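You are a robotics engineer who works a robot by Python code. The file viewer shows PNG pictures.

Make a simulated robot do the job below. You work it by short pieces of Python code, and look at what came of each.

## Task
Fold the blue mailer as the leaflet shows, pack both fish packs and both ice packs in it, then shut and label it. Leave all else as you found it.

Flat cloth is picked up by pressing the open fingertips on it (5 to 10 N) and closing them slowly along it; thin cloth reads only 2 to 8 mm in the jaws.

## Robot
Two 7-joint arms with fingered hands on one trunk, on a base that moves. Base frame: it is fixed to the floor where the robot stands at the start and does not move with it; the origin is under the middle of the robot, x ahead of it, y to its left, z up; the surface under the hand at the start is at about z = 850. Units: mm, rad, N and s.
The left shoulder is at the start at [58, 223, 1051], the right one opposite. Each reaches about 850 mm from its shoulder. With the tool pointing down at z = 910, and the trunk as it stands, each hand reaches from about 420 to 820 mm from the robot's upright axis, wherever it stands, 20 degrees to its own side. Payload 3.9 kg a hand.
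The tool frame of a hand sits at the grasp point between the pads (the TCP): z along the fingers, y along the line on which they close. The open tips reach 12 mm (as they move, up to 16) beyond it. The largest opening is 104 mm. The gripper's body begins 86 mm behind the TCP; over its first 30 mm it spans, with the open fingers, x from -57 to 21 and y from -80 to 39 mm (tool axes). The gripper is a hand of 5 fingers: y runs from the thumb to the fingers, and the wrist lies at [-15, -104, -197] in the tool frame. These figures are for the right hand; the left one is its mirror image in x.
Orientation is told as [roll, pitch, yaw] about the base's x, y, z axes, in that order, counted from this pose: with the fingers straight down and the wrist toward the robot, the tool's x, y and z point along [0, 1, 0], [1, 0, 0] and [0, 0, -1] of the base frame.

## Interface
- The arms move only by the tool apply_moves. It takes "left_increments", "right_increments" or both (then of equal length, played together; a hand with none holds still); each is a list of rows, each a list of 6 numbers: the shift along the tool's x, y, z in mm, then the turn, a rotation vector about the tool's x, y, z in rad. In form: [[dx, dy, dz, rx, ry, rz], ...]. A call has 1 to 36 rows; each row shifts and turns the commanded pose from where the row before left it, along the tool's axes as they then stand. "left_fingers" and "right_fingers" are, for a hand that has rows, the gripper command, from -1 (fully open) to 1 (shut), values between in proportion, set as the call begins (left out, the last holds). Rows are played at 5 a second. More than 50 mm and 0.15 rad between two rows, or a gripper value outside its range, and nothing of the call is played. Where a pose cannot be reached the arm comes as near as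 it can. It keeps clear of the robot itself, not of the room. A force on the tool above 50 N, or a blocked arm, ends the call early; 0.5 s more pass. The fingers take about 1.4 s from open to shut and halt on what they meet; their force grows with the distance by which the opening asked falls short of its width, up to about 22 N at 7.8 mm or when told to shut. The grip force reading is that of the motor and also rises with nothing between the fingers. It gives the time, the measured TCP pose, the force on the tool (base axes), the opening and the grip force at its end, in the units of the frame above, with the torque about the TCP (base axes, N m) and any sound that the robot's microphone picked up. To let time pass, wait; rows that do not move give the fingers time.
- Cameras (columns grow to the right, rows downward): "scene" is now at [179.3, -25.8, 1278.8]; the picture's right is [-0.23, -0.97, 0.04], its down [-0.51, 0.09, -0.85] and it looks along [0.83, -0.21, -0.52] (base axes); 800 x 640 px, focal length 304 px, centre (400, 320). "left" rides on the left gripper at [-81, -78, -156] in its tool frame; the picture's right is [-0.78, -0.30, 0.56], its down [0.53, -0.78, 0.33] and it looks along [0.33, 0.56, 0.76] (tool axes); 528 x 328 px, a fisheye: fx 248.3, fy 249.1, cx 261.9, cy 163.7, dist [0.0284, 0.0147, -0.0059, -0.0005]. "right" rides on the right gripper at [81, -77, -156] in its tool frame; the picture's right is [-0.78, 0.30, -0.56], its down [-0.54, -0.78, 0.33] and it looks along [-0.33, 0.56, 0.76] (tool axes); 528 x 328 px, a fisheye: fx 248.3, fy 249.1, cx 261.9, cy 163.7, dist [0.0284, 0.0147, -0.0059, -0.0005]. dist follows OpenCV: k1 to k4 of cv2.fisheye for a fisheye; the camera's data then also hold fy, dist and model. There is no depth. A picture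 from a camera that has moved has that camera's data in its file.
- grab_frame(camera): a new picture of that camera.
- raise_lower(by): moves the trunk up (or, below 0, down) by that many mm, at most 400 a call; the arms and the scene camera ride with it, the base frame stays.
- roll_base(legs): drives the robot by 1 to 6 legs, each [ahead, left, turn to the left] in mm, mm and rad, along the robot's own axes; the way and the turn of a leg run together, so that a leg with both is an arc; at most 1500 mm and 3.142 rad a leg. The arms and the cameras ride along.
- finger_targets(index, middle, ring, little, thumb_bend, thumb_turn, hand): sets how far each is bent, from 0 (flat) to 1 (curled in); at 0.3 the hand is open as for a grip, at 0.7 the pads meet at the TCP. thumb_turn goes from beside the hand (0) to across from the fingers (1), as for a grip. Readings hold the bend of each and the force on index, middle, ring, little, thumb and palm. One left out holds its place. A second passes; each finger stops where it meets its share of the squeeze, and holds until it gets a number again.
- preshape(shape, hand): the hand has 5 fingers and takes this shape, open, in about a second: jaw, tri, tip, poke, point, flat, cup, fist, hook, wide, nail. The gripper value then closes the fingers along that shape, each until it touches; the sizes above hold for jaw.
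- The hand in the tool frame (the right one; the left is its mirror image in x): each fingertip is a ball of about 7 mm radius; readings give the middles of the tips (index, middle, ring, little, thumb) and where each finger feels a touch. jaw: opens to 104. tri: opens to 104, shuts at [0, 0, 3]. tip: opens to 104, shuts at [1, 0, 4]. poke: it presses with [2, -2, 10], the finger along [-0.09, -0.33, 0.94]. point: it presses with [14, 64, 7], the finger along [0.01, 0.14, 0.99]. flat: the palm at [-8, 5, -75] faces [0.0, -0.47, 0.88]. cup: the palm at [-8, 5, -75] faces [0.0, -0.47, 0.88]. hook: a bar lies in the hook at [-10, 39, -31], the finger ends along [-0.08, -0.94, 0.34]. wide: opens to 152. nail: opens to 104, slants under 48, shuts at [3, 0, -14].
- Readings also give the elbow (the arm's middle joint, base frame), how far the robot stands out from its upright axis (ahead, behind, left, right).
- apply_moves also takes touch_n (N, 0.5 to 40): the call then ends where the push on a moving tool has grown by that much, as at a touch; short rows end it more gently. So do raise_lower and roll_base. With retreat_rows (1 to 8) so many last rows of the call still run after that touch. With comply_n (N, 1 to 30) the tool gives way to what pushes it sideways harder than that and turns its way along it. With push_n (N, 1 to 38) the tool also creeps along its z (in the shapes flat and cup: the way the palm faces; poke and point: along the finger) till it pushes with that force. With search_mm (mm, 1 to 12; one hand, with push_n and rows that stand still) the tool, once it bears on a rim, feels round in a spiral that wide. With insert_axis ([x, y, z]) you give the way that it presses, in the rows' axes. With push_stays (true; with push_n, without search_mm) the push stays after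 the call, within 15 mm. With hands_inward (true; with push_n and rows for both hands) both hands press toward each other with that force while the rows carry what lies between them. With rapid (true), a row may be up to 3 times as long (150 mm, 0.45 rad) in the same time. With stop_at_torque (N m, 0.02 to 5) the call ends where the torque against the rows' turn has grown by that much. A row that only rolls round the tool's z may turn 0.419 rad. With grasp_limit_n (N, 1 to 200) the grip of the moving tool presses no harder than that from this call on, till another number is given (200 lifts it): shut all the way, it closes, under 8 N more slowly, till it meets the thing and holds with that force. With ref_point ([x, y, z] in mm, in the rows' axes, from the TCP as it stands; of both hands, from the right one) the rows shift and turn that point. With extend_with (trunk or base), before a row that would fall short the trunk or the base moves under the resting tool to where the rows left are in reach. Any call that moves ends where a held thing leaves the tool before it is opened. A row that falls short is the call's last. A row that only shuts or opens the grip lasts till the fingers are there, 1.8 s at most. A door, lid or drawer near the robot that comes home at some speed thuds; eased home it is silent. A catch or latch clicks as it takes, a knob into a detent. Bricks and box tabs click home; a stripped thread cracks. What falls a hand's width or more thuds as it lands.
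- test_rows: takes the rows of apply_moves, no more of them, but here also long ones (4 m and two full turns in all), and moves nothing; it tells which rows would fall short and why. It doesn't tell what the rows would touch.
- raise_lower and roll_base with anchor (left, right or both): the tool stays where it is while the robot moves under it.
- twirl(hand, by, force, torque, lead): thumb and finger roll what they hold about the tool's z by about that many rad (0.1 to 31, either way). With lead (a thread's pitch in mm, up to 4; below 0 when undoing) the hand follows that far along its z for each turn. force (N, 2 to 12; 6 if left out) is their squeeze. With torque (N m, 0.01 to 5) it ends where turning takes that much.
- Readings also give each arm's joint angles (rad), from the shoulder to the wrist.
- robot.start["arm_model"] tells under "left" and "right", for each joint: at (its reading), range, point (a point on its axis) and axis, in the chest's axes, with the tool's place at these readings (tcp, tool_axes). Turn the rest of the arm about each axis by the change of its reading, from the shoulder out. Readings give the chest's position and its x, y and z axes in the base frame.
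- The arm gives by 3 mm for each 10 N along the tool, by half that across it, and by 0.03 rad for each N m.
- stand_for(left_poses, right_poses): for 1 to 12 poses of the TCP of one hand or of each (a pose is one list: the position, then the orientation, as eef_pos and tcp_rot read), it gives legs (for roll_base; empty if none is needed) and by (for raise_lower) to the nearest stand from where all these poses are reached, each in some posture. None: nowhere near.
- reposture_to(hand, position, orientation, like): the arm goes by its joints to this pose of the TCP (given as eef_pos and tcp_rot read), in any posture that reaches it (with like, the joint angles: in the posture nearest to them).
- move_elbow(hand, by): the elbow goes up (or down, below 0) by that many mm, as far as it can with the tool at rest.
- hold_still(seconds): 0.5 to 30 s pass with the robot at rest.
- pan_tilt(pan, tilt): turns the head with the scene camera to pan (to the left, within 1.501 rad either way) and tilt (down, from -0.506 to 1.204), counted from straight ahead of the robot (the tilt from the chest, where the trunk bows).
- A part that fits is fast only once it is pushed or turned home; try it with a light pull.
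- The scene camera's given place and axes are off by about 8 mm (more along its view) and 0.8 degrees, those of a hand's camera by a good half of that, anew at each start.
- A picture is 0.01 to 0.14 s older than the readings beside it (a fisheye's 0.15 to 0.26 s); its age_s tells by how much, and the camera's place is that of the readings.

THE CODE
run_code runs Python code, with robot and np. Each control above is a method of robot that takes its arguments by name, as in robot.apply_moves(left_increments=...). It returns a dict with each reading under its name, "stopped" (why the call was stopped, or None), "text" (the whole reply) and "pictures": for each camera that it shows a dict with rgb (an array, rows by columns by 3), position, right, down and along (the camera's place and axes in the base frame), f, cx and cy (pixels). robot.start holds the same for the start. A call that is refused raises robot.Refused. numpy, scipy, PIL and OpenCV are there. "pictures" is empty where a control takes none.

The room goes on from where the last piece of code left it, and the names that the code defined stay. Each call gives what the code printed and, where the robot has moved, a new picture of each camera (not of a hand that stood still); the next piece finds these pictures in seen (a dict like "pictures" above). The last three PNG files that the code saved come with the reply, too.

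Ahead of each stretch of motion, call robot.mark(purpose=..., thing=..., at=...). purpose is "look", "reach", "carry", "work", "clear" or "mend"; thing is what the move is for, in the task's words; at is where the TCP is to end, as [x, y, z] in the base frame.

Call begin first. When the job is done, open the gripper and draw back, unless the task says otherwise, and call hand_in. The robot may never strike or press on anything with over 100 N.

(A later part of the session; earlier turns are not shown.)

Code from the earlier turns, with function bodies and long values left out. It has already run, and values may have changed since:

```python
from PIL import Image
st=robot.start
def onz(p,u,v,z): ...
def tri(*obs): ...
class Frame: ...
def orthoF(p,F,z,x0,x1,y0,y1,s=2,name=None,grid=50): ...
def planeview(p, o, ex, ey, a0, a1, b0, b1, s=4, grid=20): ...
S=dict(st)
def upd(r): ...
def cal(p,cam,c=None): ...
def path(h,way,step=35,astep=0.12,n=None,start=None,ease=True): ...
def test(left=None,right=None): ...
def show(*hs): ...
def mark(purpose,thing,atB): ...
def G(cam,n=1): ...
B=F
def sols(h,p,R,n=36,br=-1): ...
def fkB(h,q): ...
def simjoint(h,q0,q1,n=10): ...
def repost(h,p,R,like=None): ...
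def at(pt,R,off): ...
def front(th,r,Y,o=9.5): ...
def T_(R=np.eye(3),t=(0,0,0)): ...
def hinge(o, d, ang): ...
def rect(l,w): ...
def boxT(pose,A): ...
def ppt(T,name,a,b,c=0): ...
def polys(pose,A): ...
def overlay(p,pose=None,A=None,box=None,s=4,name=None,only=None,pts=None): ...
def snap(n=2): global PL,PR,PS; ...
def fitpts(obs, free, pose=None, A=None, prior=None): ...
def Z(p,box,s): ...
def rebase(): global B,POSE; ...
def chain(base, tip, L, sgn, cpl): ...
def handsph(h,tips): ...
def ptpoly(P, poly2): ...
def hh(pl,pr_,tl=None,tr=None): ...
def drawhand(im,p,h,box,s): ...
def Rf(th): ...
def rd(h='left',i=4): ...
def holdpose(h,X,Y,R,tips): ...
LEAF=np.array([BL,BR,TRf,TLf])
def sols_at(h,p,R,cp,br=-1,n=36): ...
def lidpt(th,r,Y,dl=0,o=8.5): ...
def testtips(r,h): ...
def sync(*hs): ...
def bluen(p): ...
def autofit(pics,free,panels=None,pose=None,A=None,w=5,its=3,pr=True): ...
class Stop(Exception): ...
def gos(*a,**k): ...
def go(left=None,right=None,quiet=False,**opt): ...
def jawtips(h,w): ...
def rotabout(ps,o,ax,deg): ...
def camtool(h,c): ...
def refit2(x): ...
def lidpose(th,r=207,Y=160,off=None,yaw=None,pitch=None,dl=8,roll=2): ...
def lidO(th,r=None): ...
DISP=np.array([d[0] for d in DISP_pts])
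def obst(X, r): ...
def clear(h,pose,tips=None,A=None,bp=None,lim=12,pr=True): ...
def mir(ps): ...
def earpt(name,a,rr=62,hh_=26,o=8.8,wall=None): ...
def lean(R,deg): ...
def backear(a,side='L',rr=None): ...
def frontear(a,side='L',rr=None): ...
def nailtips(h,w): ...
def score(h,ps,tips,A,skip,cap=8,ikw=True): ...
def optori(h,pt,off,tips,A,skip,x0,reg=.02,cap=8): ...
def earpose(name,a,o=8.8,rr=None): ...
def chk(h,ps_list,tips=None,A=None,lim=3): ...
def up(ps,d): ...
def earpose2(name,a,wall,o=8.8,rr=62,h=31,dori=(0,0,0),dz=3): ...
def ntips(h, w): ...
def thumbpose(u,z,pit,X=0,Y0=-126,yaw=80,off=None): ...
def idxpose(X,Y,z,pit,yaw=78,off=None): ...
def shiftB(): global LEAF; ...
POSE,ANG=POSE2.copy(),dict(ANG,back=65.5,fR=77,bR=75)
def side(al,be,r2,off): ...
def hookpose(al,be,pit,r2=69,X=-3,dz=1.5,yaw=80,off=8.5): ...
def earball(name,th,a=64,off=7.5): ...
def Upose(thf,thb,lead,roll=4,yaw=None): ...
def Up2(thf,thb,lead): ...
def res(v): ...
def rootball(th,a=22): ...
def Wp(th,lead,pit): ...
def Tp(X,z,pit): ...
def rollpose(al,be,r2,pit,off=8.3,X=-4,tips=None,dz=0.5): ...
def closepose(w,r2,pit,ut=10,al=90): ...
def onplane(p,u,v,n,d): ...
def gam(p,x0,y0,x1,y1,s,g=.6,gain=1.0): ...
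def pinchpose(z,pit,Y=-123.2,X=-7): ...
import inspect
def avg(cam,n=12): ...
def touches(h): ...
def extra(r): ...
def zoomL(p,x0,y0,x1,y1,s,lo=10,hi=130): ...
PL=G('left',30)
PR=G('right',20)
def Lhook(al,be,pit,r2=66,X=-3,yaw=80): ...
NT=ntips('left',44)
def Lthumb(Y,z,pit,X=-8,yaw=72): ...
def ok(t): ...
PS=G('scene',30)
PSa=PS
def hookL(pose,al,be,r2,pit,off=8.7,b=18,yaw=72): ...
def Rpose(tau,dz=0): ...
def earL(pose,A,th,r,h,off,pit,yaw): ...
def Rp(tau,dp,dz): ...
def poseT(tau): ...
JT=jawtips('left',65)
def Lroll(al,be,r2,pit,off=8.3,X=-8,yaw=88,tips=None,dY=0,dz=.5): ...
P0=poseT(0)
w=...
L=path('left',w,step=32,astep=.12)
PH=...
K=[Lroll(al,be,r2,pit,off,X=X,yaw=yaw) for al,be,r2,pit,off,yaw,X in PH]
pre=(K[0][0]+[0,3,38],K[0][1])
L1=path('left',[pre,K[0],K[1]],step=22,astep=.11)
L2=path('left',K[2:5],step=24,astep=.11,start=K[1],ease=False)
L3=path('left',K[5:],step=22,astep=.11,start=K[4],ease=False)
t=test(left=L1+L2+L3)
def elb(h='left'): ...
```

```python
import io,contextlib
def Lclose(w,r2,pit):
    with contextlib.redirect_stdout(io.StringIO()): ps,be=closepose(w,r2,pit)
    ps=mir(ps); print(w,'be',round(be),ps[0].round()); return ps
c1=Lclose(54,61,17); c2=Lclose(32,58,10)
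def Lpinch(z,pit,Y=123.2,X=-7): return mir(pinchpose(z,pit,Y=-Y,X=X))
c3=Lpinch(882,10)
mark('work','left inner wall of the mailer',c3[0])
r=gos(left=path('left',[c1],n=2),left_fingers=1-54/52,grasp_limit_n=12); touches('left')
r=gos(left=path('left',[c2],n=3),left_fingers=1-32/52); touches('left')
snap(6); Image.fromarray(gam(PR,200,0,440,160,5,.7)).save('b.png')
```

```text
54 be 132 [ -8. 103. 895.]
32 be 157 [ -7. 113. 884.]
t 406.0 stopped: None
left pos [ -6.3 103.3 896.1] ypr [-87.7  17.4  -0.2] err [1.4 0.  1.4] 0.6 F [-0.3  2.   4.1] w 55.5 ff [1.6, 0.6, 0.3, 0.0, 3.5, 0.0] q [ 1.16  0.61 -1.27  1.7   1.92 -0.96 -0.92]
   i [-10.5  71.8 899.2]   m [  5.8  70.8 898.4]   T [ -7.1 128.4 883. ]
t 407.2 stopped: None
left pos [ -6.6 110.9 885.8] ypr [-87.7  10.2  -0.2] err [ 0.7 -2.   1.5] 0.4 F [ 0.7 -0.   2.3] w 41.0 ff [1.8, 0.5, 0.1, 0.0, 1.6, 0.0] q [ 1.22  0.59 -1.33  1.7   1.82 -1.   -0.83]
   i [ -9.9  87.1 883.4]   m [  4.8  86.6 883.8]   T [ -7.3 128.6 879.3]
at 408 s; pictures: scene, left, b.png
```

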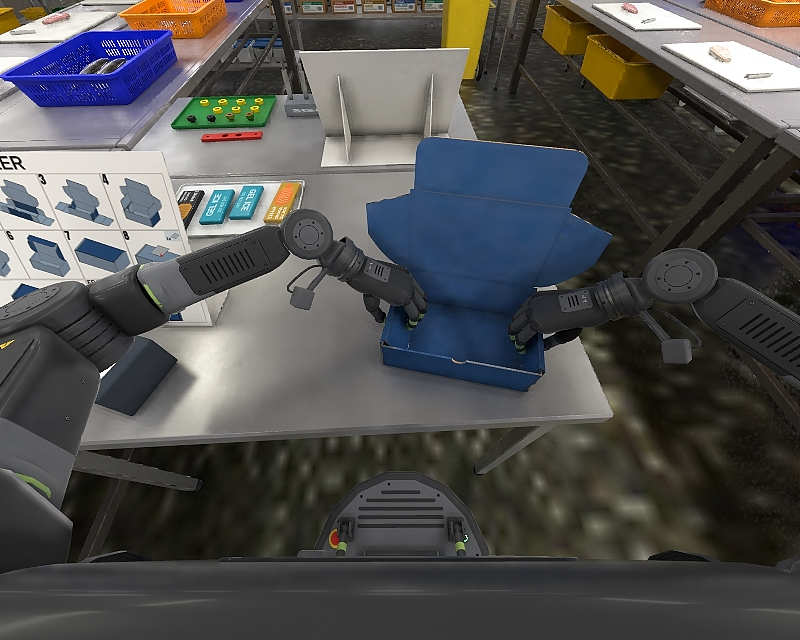

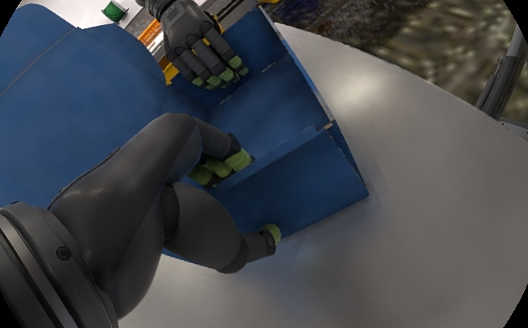

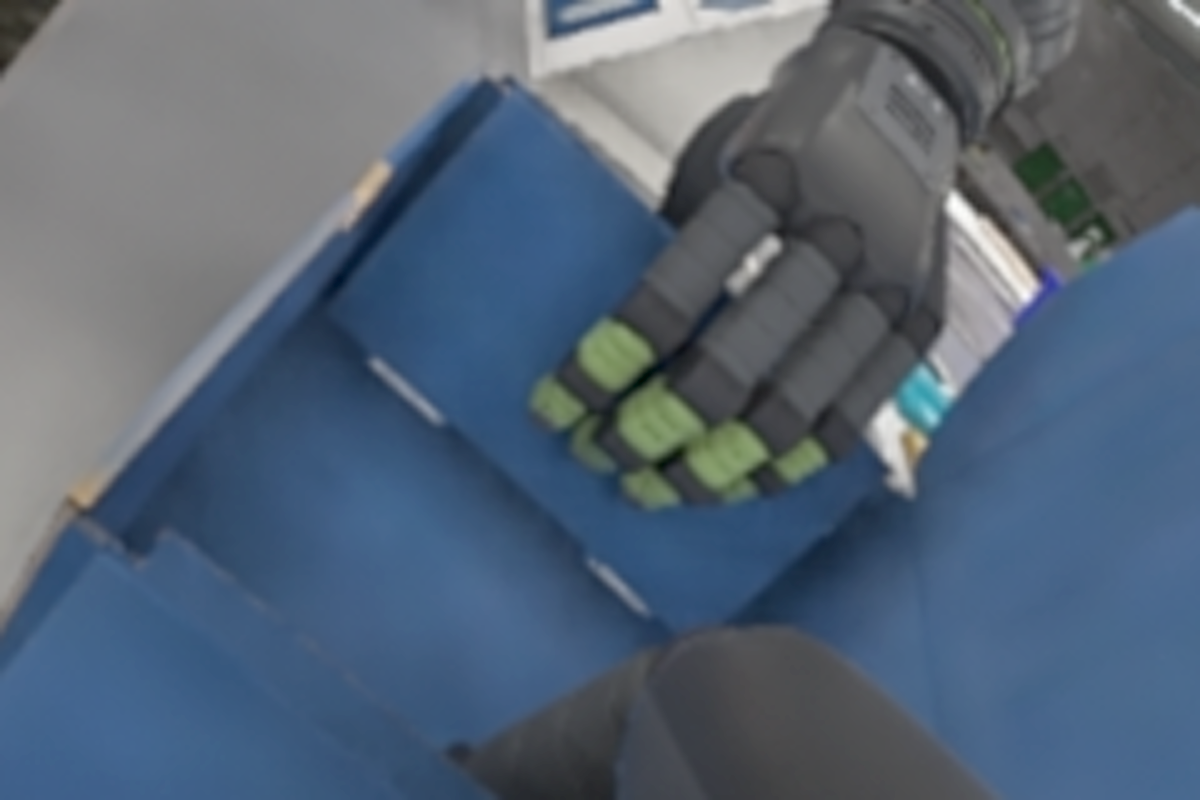

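```python
c3=Lpinch(881,12,Y=122.5)
r=go(left=path('left',[c3],n=4)+[c3]*2,left_fingers=1,grasp_limit_n=200); touches('left'); show('right')
snap(10); Image.fromarray(gam(PR,230,0,400,150,7,.6,1.2)).save('b.png')
```

```text
t 409.5 stopped: None
left pos [ -6.2 121.7 883.1] ypr [-88.1  12.1  -0.3] err [ 0.8 -1.9 -0.7] 0.2 F [ 0.9 -3.1 -0.2] w 23.0 ff [9.6, 5.5, 0.6, 1.6, 13.9, 0.1] q [ 1.19  0.62 -1.3   1.69  1.86 -1.01 -0.89]
   i [-12.3 106.8 883.1]   m [  4.7 107.5 883.4]   r [ 21.6 108.5 886.2]   l [ 36.4 109.9 898.9]   T [ -7.7 127.7 879.4]
right pos [  -9.5 -124.5  875.8] ypr [94.3  6.9  0.5] err [0.5 1.1 4.7] 0.3 F [0.5 1.4 7.9] w 13.5 ff [12.2, 3.4, 2.4, 0.0, 17.4, 0.0] q [ 0.64  1.19 -0.72  1.98  1.85 -1.11 -0.95]
at 411 s; pictures: scene, left, b.png
```

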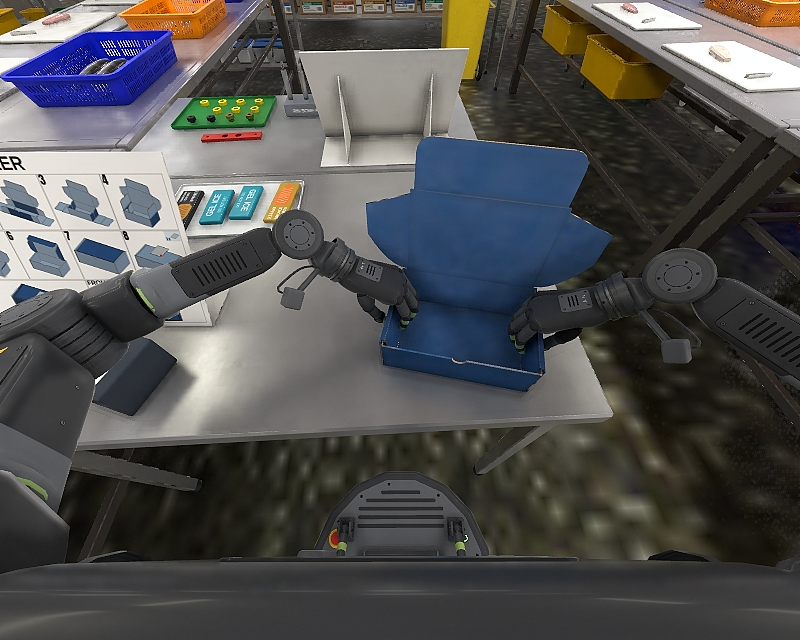

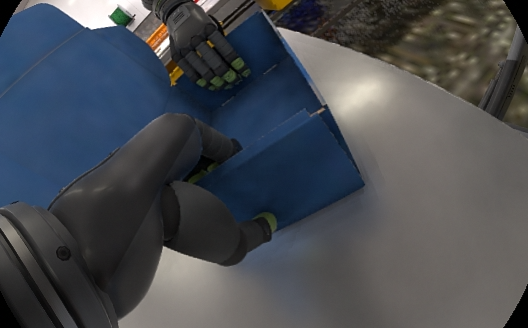

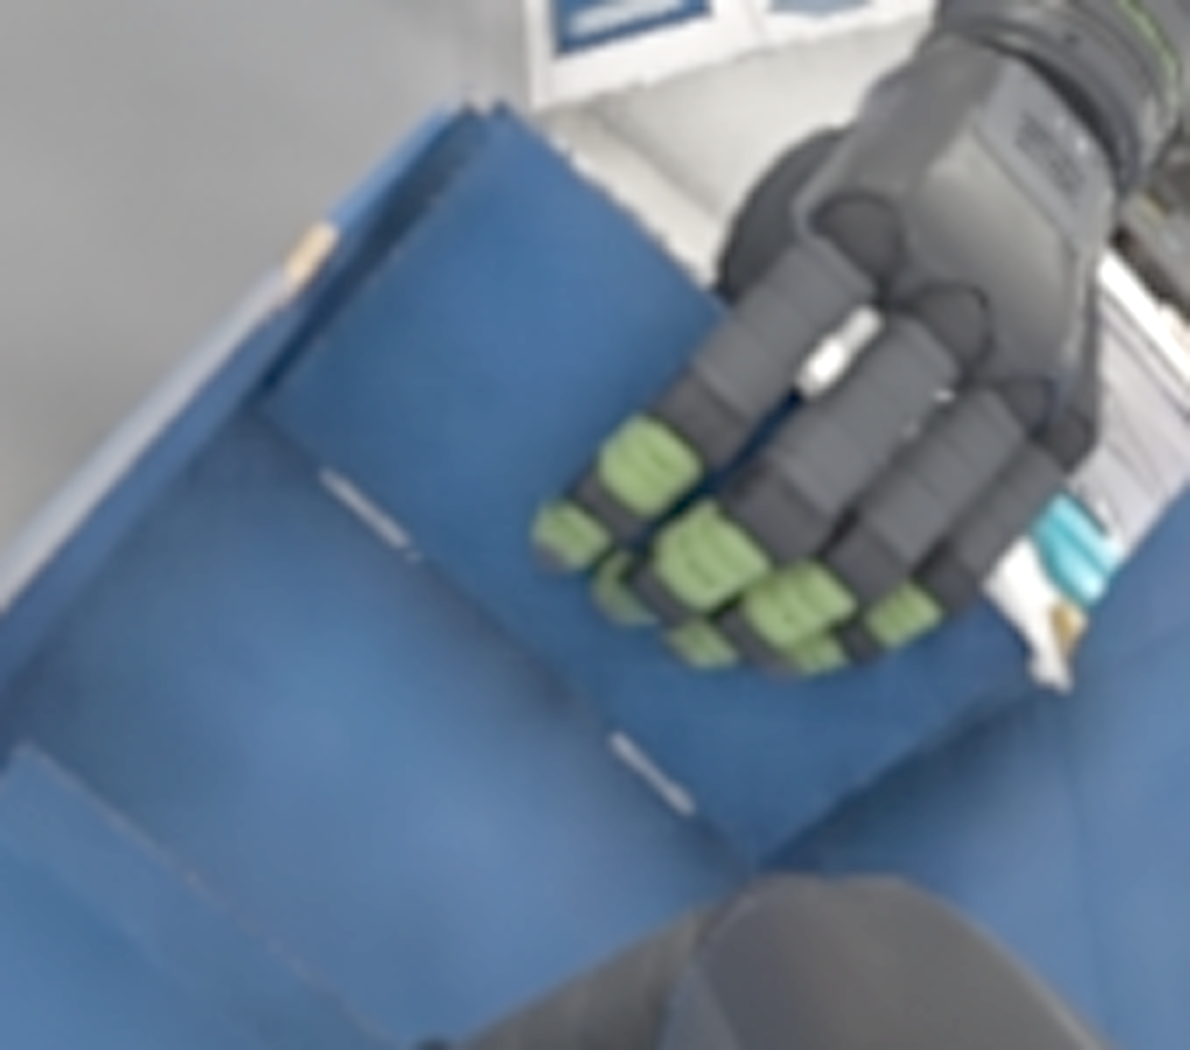

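```python
PL=G('left',20); PR=G('right',20)
print(B.l(np.array(PL['position'])).round(),B.l(np.array(PR['position'])).round())
Image.fromarray(zoomL(PL,250,85,350,165,12,5,170)).save('a.png')
pts=[(-75,126+1.25,932.6)]
A=dict(ANG,oL=90,iL=167,fL=90,bL=90)
overlay(PL,A=A,box=(230,70,390,230),s=7,name='b.png',only=['oL','sL','iL','front'])
overlay(PR,A=A,box=(250,0,400,140),s=8,name='c.png',only=['oL','sL','iL','front','base'])
```

```text
[ -89.  221. 1017.] [ -84. -222. 1021.]
at 411 s; pictures: a.png, b.png, c.png
```

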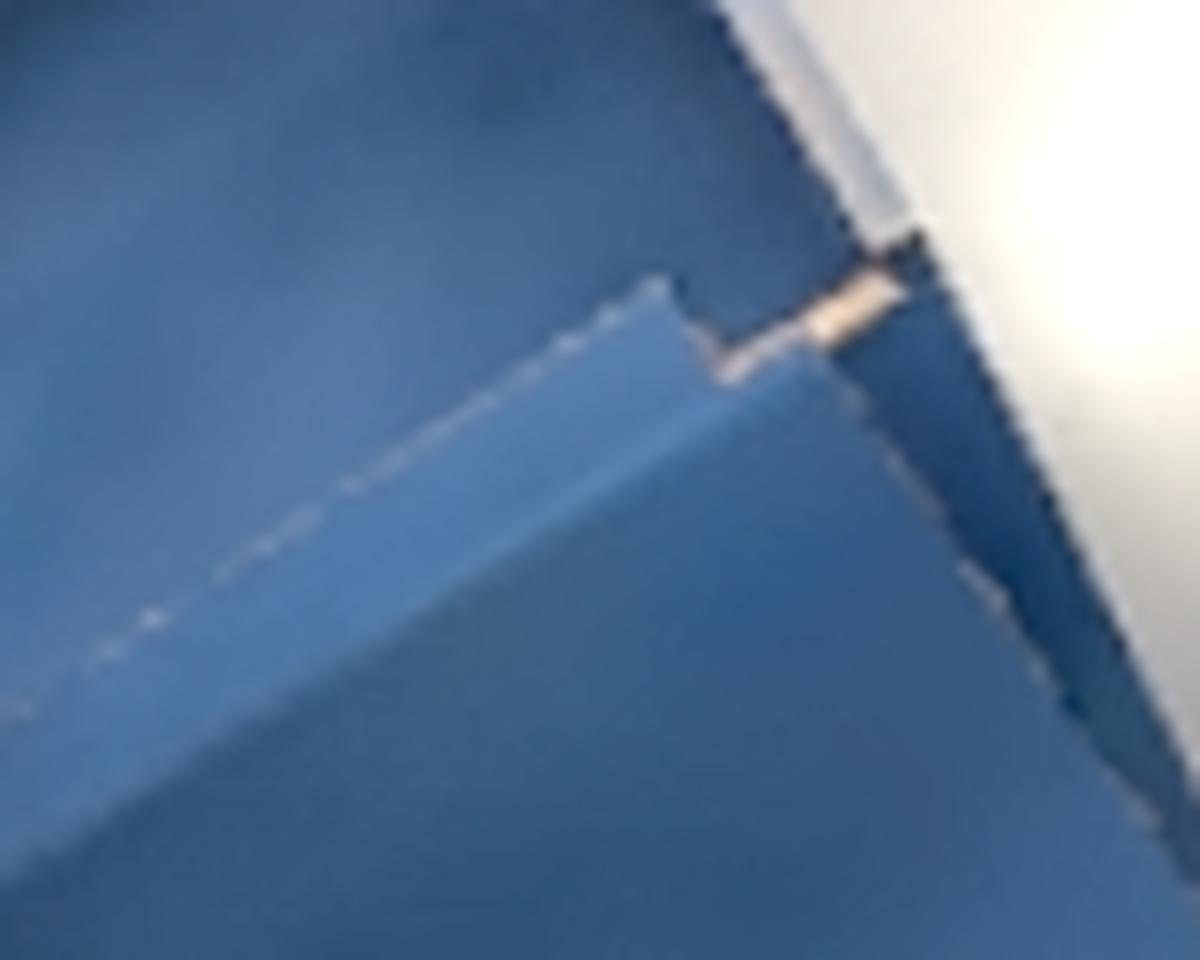

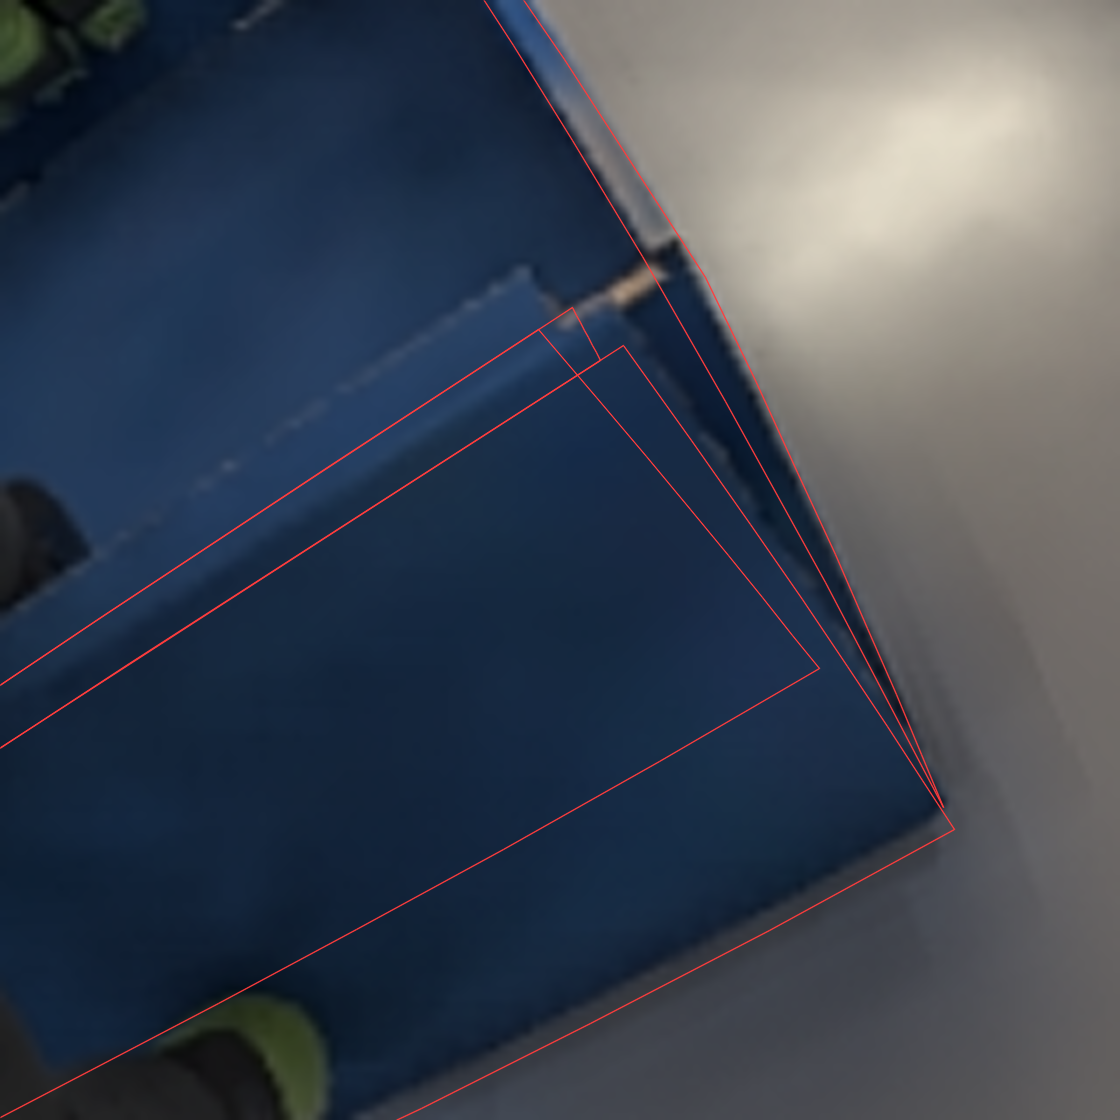

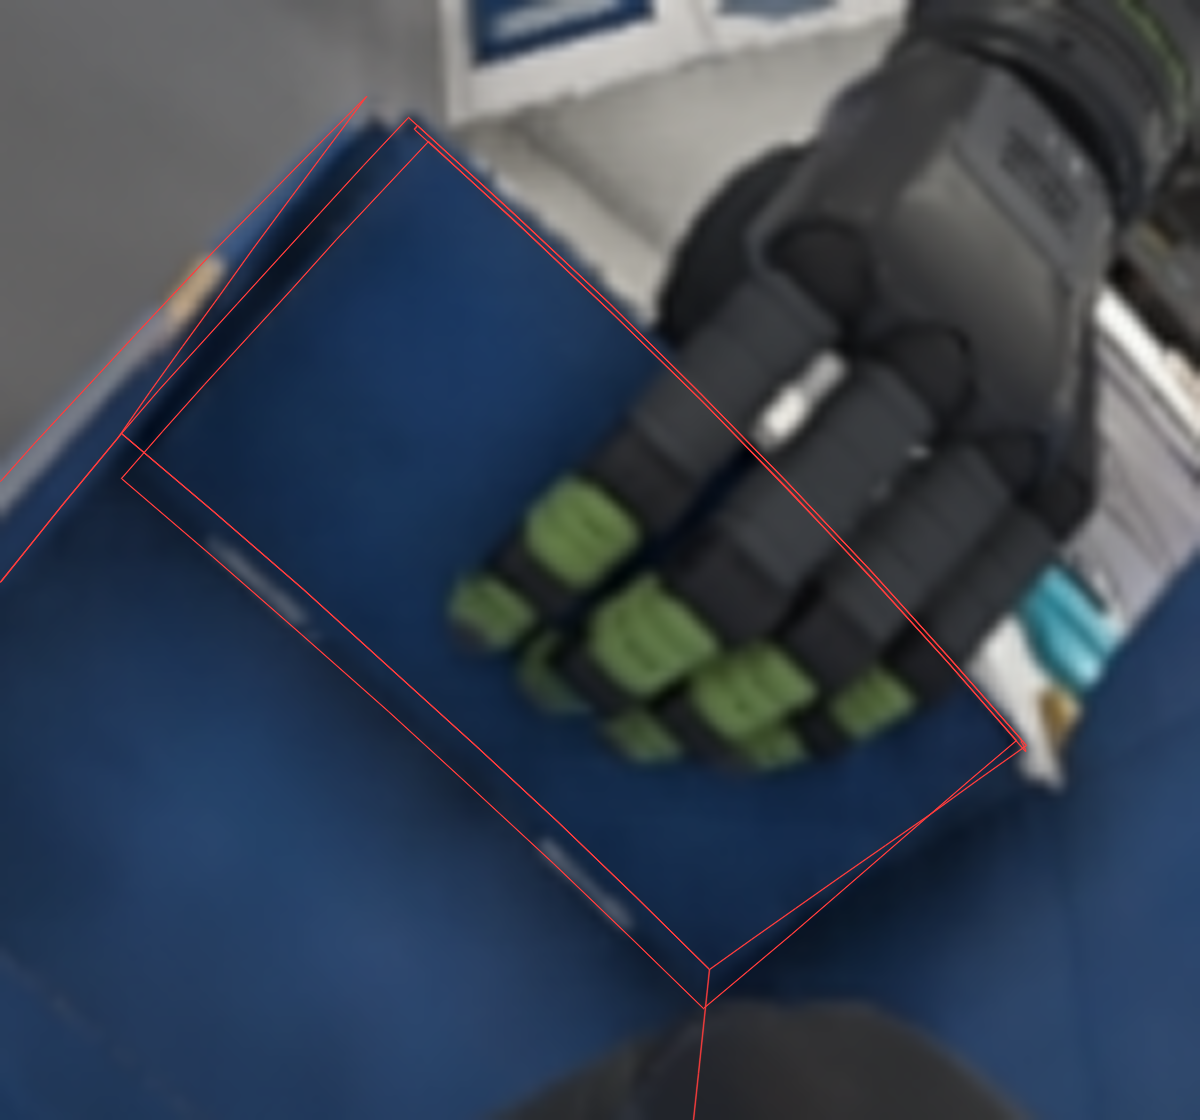

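```python
c4=Lpinch(870,-5,Y=123.5)
L=path('left',[c4],n=6)+[c4]
t=test(left=L)
if ok(t):
    mark('work','left inner wall of the mailer',c4[0])
    r=go(left=L,left_fingers=1); touches('left'); show('right'); print(elb())
    snap(10); Image.fromarray(gam(PR,230,0,400,150,7,.6,1.2)).save('b.png'); Image.fromarray(zoomL(PL,230,70,390,200,7,5,170)).save('a.png')
```

```text
every row is in reach
left fingertips at the last pose, as now bent (base frame): [[639.0, -266.0, 867.0], [653.0, -275.0, 868.0], [666.0, -285.0, 872.0], [679.0, -295.0, 883.0], [656.0, -246.0, 871.0]]
t 412.4 stopped: None
left pos [ -5.6 120.7 881.2] ypr [-88.   -4.1   0.5] err [ 1.4 -3.1  8.2] 1.0 F [-2.7 -1.9 15.6] w 16.2 ff [15.7, 7.9, 0.4, 0.0, 19.9, 0.0] q [ 1.35  0.52 -1.44  1.71  1.66 -1.11 -0.64]
   i [ -9.3 111.4 878.4]   m [  7.  111.4 877. ]   r [ 21.4 111.2 880.5]   T [ -6.9 129.  880.1]
right pos [  -9.7 -124.3  875.8] ypr [94.2  7.1  0.6] err [0.2 1.3 4.7] 0.3 F [1.2 1.9 6.9] w 13.4 ff [12.9, 2.8, 2.4, 0.0, 16.3, 0.0] q [ 0.64  1.19 -0.72  1.97  1.85 -1.11 -0.95]
[-183.  452. 1084.]
at 412 s; pictures: scene, left, b.png, a.png
```

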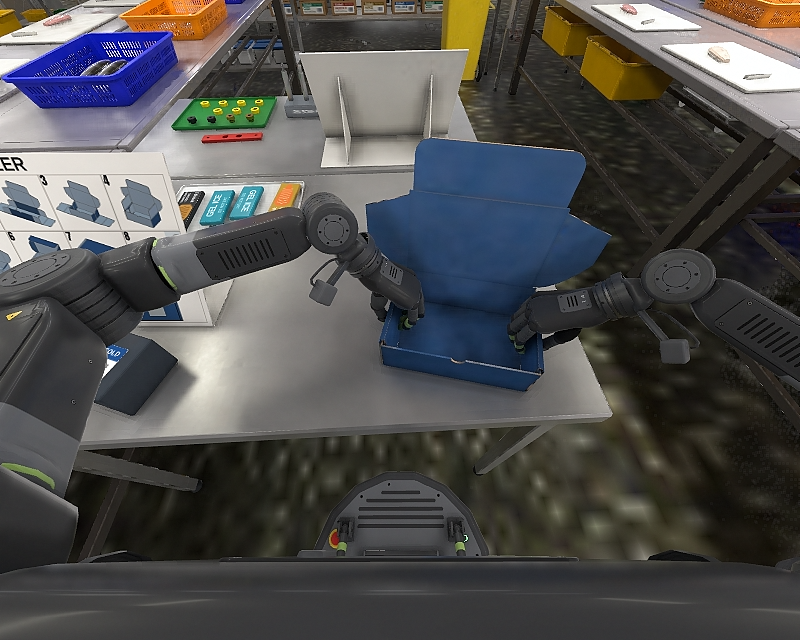

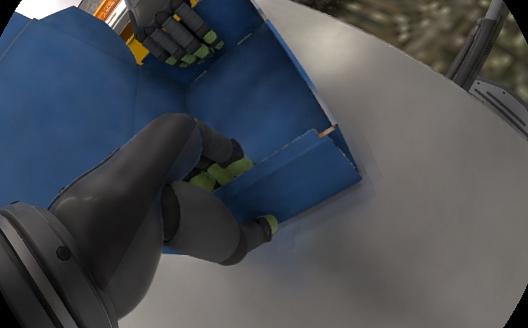

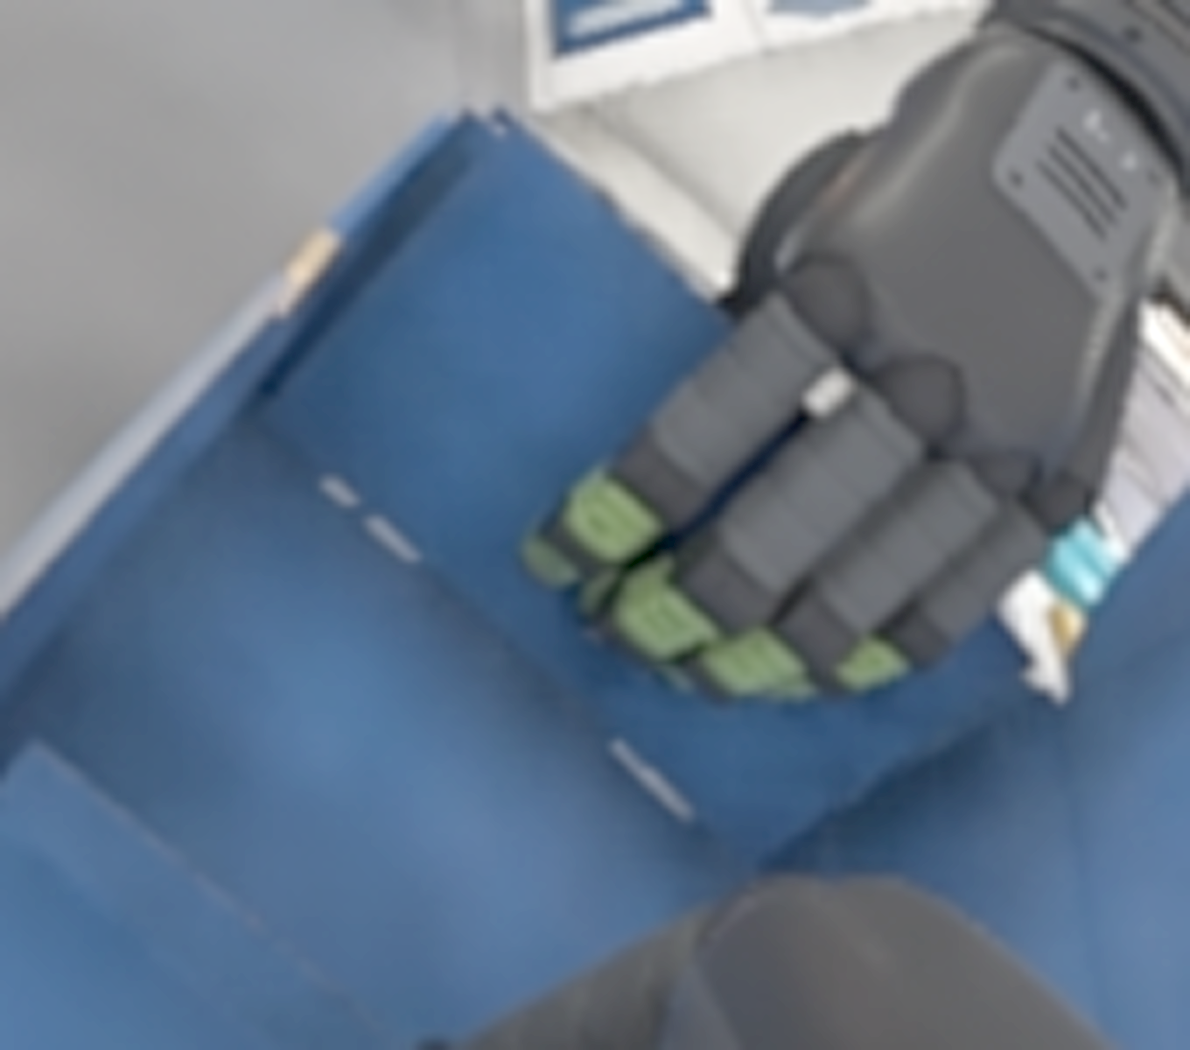

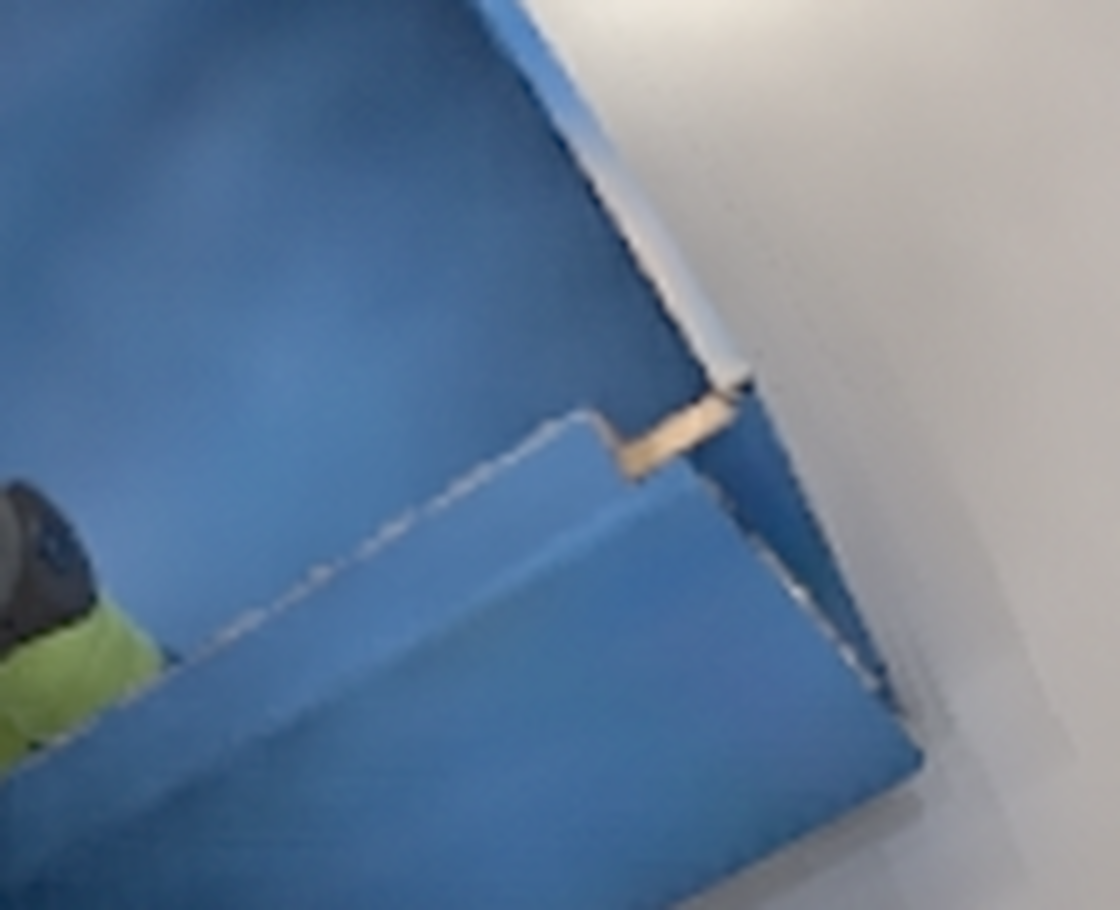

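```python
c5=Lpinch(858,-10,Y=123)
L=path('left',[c5],n=5)+[c5]
t=test(left=L)
if ok(t):
    mark('work','left inner wall of the mailer',c5[0])
    r=go(left=L,left_fingers=1); touches('left'); show('right'); print(elb())
    snap(10); Image.fromarray(gam(PR,230,0,400,150,7,.6,1.2)).save('b.png'); Image.fromarray(zoomL(PL,230,70,390,200,7,5,170)).save('a.png')
```

```text
every row is in reach
left fingertips at the last pose, as now bent (base frame): [[641.0, -264.0, 856.0], [654.0, -274.0, 856.0], [667.0, -284.0, 859.0], [680.0, -291.0, 870.0], [657.0, -245.0, 861.0]]
t 413.7 stopped: None
  > heard: click, click
left pos [ -6.2 122.6 869.4] ypr [-87.6  -9.4   0.9] err [ 0.8 -0.3  8.4] 0.8 F [-0.2  5.9 21.2] w 14.8 ff [11.1, 3.4, 0.1, 0.0, 20.1, 0.0] q [ 1.38  0.48 -1.49  1.7   1.59 -1.15 -0.57]
   i [-11.8 116.8 867.1]   m [  6.  117.4 867. ]   T [ -7.8 126.6 870. ]
right pos [  -9.4 -124.9  875. ] ypr [94.2  6.9  0.5] err [0.6 0.7 3.9] 0.4 F [ 1.4 -1.6  6.1] w 13.0 ff [11.7, 2.3, 1.9, 0.1, 17.2, 0.0] q [ 0.63  1.19 -0.72  1.97  1.85 -1.11 -0.95]
[-173.  438. 1087.]
at 414 s; pictures: scene, left, b.png, a.png
```

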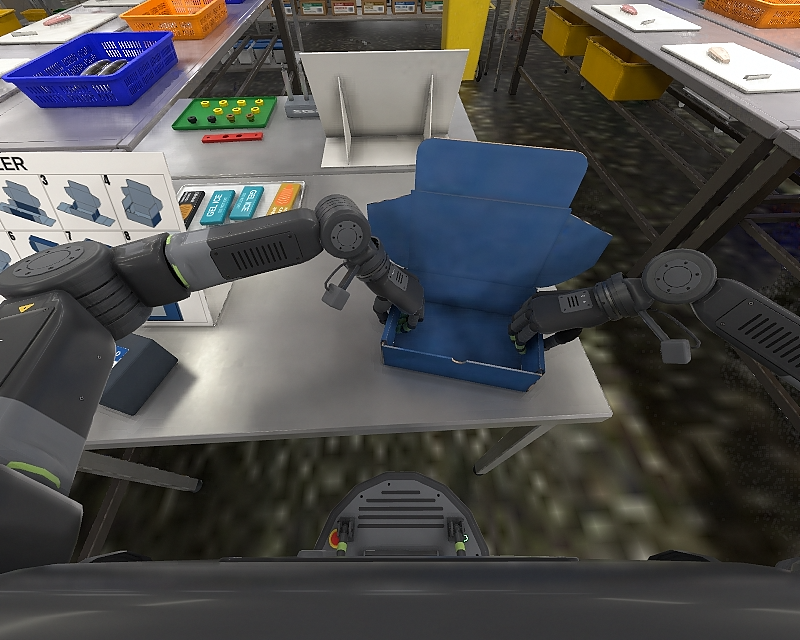

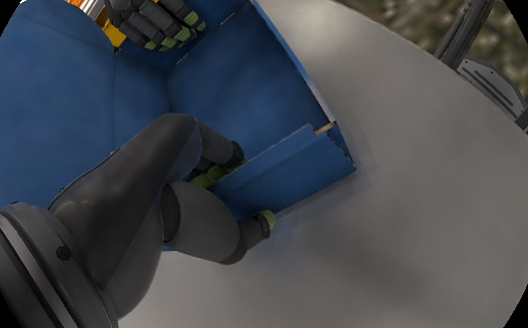

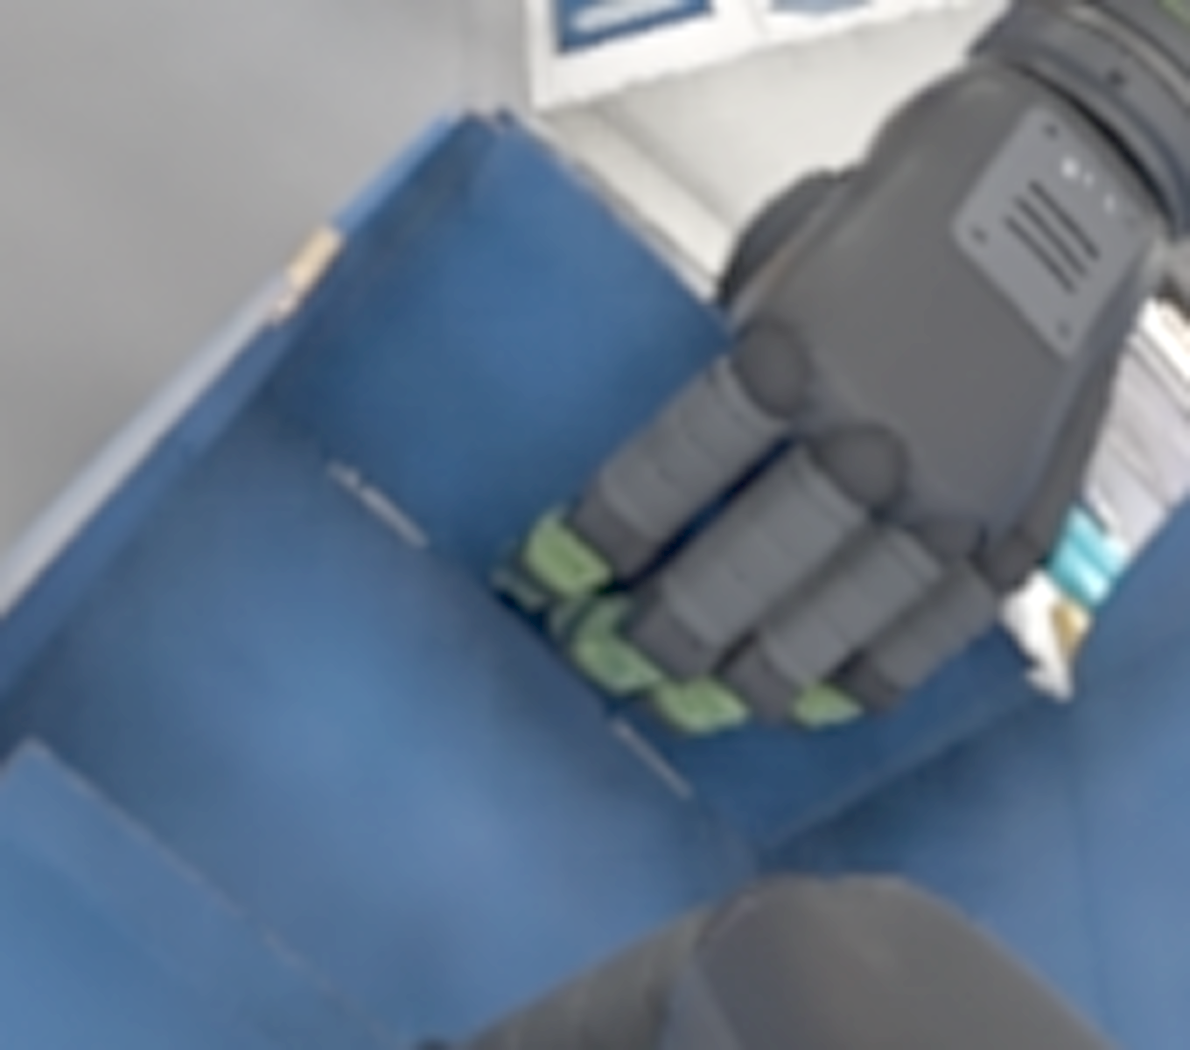

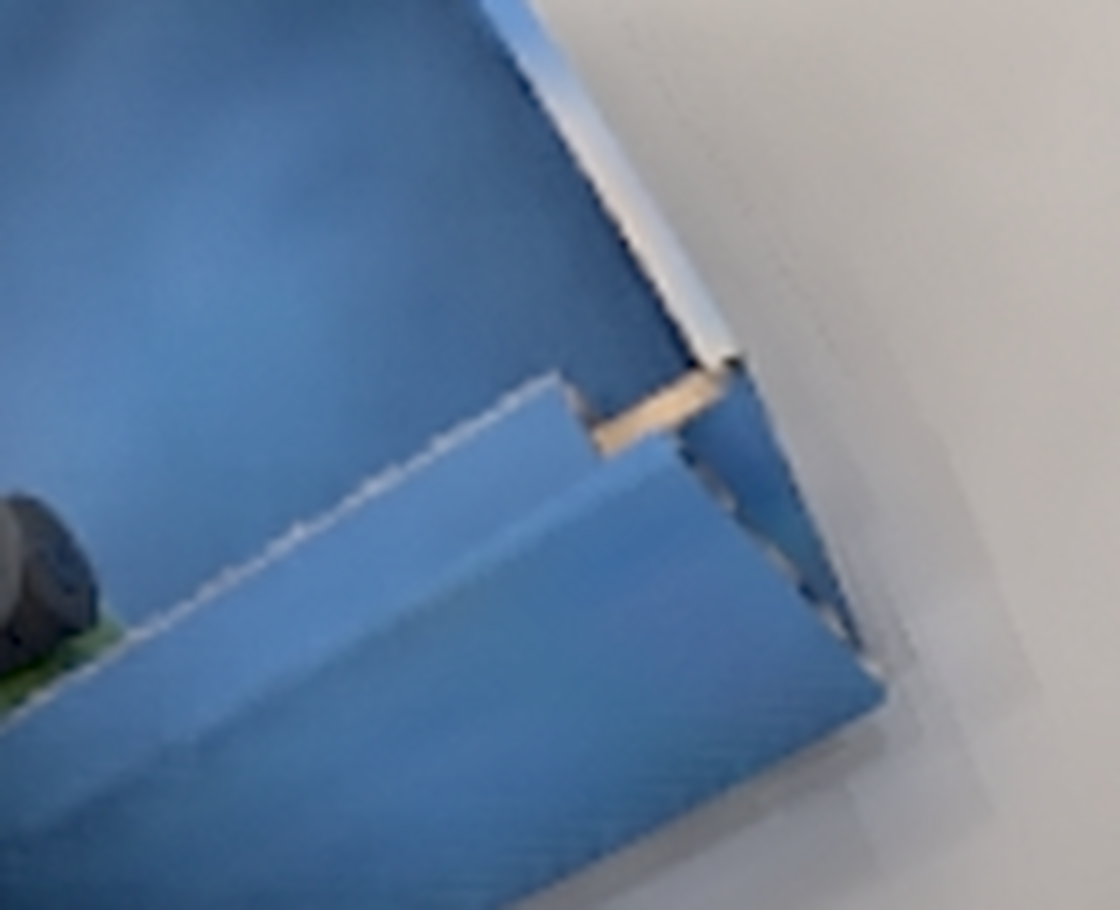

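```python
ANG.update(oL=90,iL=180,fL=90,bL=90)
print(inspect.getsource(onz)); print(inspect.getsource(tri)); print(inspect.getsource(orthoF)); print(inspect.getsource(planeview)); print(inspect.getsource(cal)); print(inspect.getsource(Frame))
print('LEAF',LEAF.round()); print('DISP',DISP.round()); print(B.o,np.degrees(B.yaw))
def Zc(x,y): return (160+x/7,160+y/7)
for nm,cs,z in [('yellow',[(730,435),(880,440),(990,178),(858,175)],868),('ice1',[(492,410),(640,410),(730,197),(595,197)],872),('ice2',[(285,445),(445,445),(527,227),(385,228)],872),('black',[(175,235),(315,232),(190,480)],868),('tray',[(205,550),(940,520),(1015,160),(170,185)],858)]:
    print(nm,[onz(PSa,*Zc(*c),z)[:2].round() for c in cs])
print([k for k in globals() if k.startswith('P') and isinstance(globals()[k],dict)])
```

```text
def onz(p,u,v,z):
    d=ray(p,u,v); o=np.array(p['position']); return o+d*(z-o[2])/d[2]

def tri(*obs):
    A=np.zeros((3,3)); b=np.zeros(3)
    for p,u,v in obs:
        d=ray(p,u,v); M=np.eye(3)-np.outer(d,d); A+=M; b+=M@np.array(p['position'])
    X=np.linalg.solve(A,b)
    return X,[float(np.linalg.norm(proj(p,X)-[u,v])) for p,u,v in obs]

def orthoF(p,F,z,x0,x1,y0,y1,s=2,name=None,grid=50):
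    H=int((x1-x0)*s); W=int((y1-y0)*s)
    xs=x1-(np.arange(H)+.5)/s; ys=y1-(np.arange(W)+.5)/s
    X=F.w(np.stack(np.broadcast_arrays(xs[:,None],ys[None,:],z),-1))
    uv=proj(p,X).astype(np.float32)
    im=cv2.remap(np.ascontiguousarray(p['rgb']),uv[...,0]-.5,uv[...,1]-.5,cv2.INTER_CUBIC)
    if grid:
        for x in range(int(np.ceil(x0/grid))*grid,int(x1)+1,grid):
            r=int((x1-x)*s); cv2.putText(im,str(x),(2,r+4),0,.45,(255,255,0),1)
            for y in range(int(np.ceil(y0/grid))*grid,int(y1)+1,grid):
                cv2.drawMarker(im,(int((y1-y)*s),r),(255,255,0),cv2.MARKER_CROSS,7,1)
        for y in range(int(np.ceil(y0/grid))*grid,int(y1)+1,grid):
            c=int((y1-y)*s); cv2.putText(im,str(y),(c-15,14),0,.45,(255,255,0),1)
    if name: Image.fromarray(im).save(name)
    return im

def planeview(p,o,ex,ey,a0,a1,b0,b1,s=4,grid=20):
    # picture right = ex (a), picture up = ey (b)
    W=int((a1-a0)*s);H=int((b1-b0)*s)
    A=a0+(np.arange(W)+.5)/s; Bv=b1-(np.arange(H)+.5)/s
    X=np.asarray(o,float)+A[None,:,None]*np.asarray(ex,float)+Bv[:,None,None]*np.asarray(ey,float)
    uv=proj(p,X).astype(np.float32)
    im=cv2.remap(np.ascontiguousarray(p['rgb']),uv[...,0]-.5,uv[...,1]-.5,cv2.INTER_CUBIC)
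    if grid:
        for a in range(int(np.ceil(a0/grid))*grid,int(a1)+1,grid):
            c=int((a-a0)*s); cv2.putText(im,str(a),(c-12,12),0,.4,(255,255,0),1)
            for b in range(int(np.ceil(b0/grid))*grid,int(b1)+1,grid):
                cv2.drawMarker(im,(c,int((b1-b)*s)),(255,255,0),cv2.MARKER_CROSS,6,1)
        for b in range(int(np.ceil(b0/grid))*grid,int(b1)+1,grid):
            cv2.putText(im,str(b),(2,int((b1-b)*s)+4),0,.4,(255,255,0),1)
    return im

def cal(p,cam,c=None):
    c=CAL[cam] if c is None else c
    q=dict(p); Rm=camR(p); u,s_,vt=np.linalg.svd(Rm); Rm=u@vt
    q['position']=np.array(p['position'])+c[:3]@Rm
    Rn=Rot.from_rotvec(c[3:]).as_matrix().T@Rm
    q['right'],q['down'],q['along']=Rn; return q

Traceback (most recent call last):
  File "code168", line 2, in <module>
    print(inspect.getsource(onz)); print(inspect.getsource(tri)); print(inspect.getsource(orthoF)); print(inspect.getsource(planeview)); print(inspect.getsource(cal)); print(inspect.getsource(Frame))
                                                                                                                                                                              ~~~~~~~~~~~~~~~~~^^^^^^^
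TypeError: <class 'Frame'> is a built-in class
at 414 s; pictures: none, as the robot has not moved
```

```python
print('LEAF',LEAF.round()); print('DISP',DISP.round()); print(B.o,np.degrees(B.yaw))
def Zc(x,y): return (160+x/7,160+y/7)
for nm,cs,z in [('yellow',[(730,435),(880,440),(990,178),(858,175)],868),('ice1',[(492,410),(640,410),(730,197),(595,197)],872),('ice2',[(285,445),(445,445),(527,227),(385,228)],872),('black',[(175,235),(315,232),(190,480)],868),('tray',[(205,550),(940,520),(1015,160),(170,185)],858)]:
    print(nm,[onz(PSa,*Zc(*c),z)[:2].round() for c in cs])
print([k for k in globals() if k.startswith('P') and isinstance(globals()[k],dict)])
WF=Frame(0,0,0)
orthoF(PSa,WF,850,350,1400,-700,700,s=.85,name='a.png',grid=100)
orthoF(PSa,WF,868,950,1350,-150,350,s=2.4,name='b.png',grid=50)
Image.fromarray(st['pictures']['scene']['rgb']).resize((1200,960)).save('c.png')
```

```text
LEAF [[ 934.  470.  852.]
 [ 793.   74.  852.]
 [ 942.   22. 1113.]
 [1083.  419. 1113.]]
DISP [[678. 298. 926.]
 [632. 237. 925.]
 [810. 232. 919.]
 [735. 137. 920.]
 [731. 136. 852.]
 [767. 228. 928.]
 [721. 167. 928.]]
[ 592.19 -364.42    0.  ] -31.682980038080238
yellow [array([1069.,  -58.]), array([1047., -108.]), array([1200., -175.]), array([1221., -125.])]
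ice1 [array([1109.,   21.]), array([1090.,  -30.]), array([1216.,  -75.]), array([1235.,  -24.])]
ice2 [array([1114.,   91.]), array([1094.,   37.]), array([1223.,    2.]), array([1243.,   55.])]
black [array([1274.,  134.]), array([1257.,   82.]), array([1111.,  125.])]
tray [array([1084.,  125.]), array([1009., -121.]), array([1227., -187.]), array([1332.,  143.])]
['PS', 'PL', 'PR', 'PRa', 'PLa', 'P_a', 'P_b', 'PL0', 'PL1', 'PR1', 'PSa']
at 414 s; pictures: a.png, b.png, c.png
```

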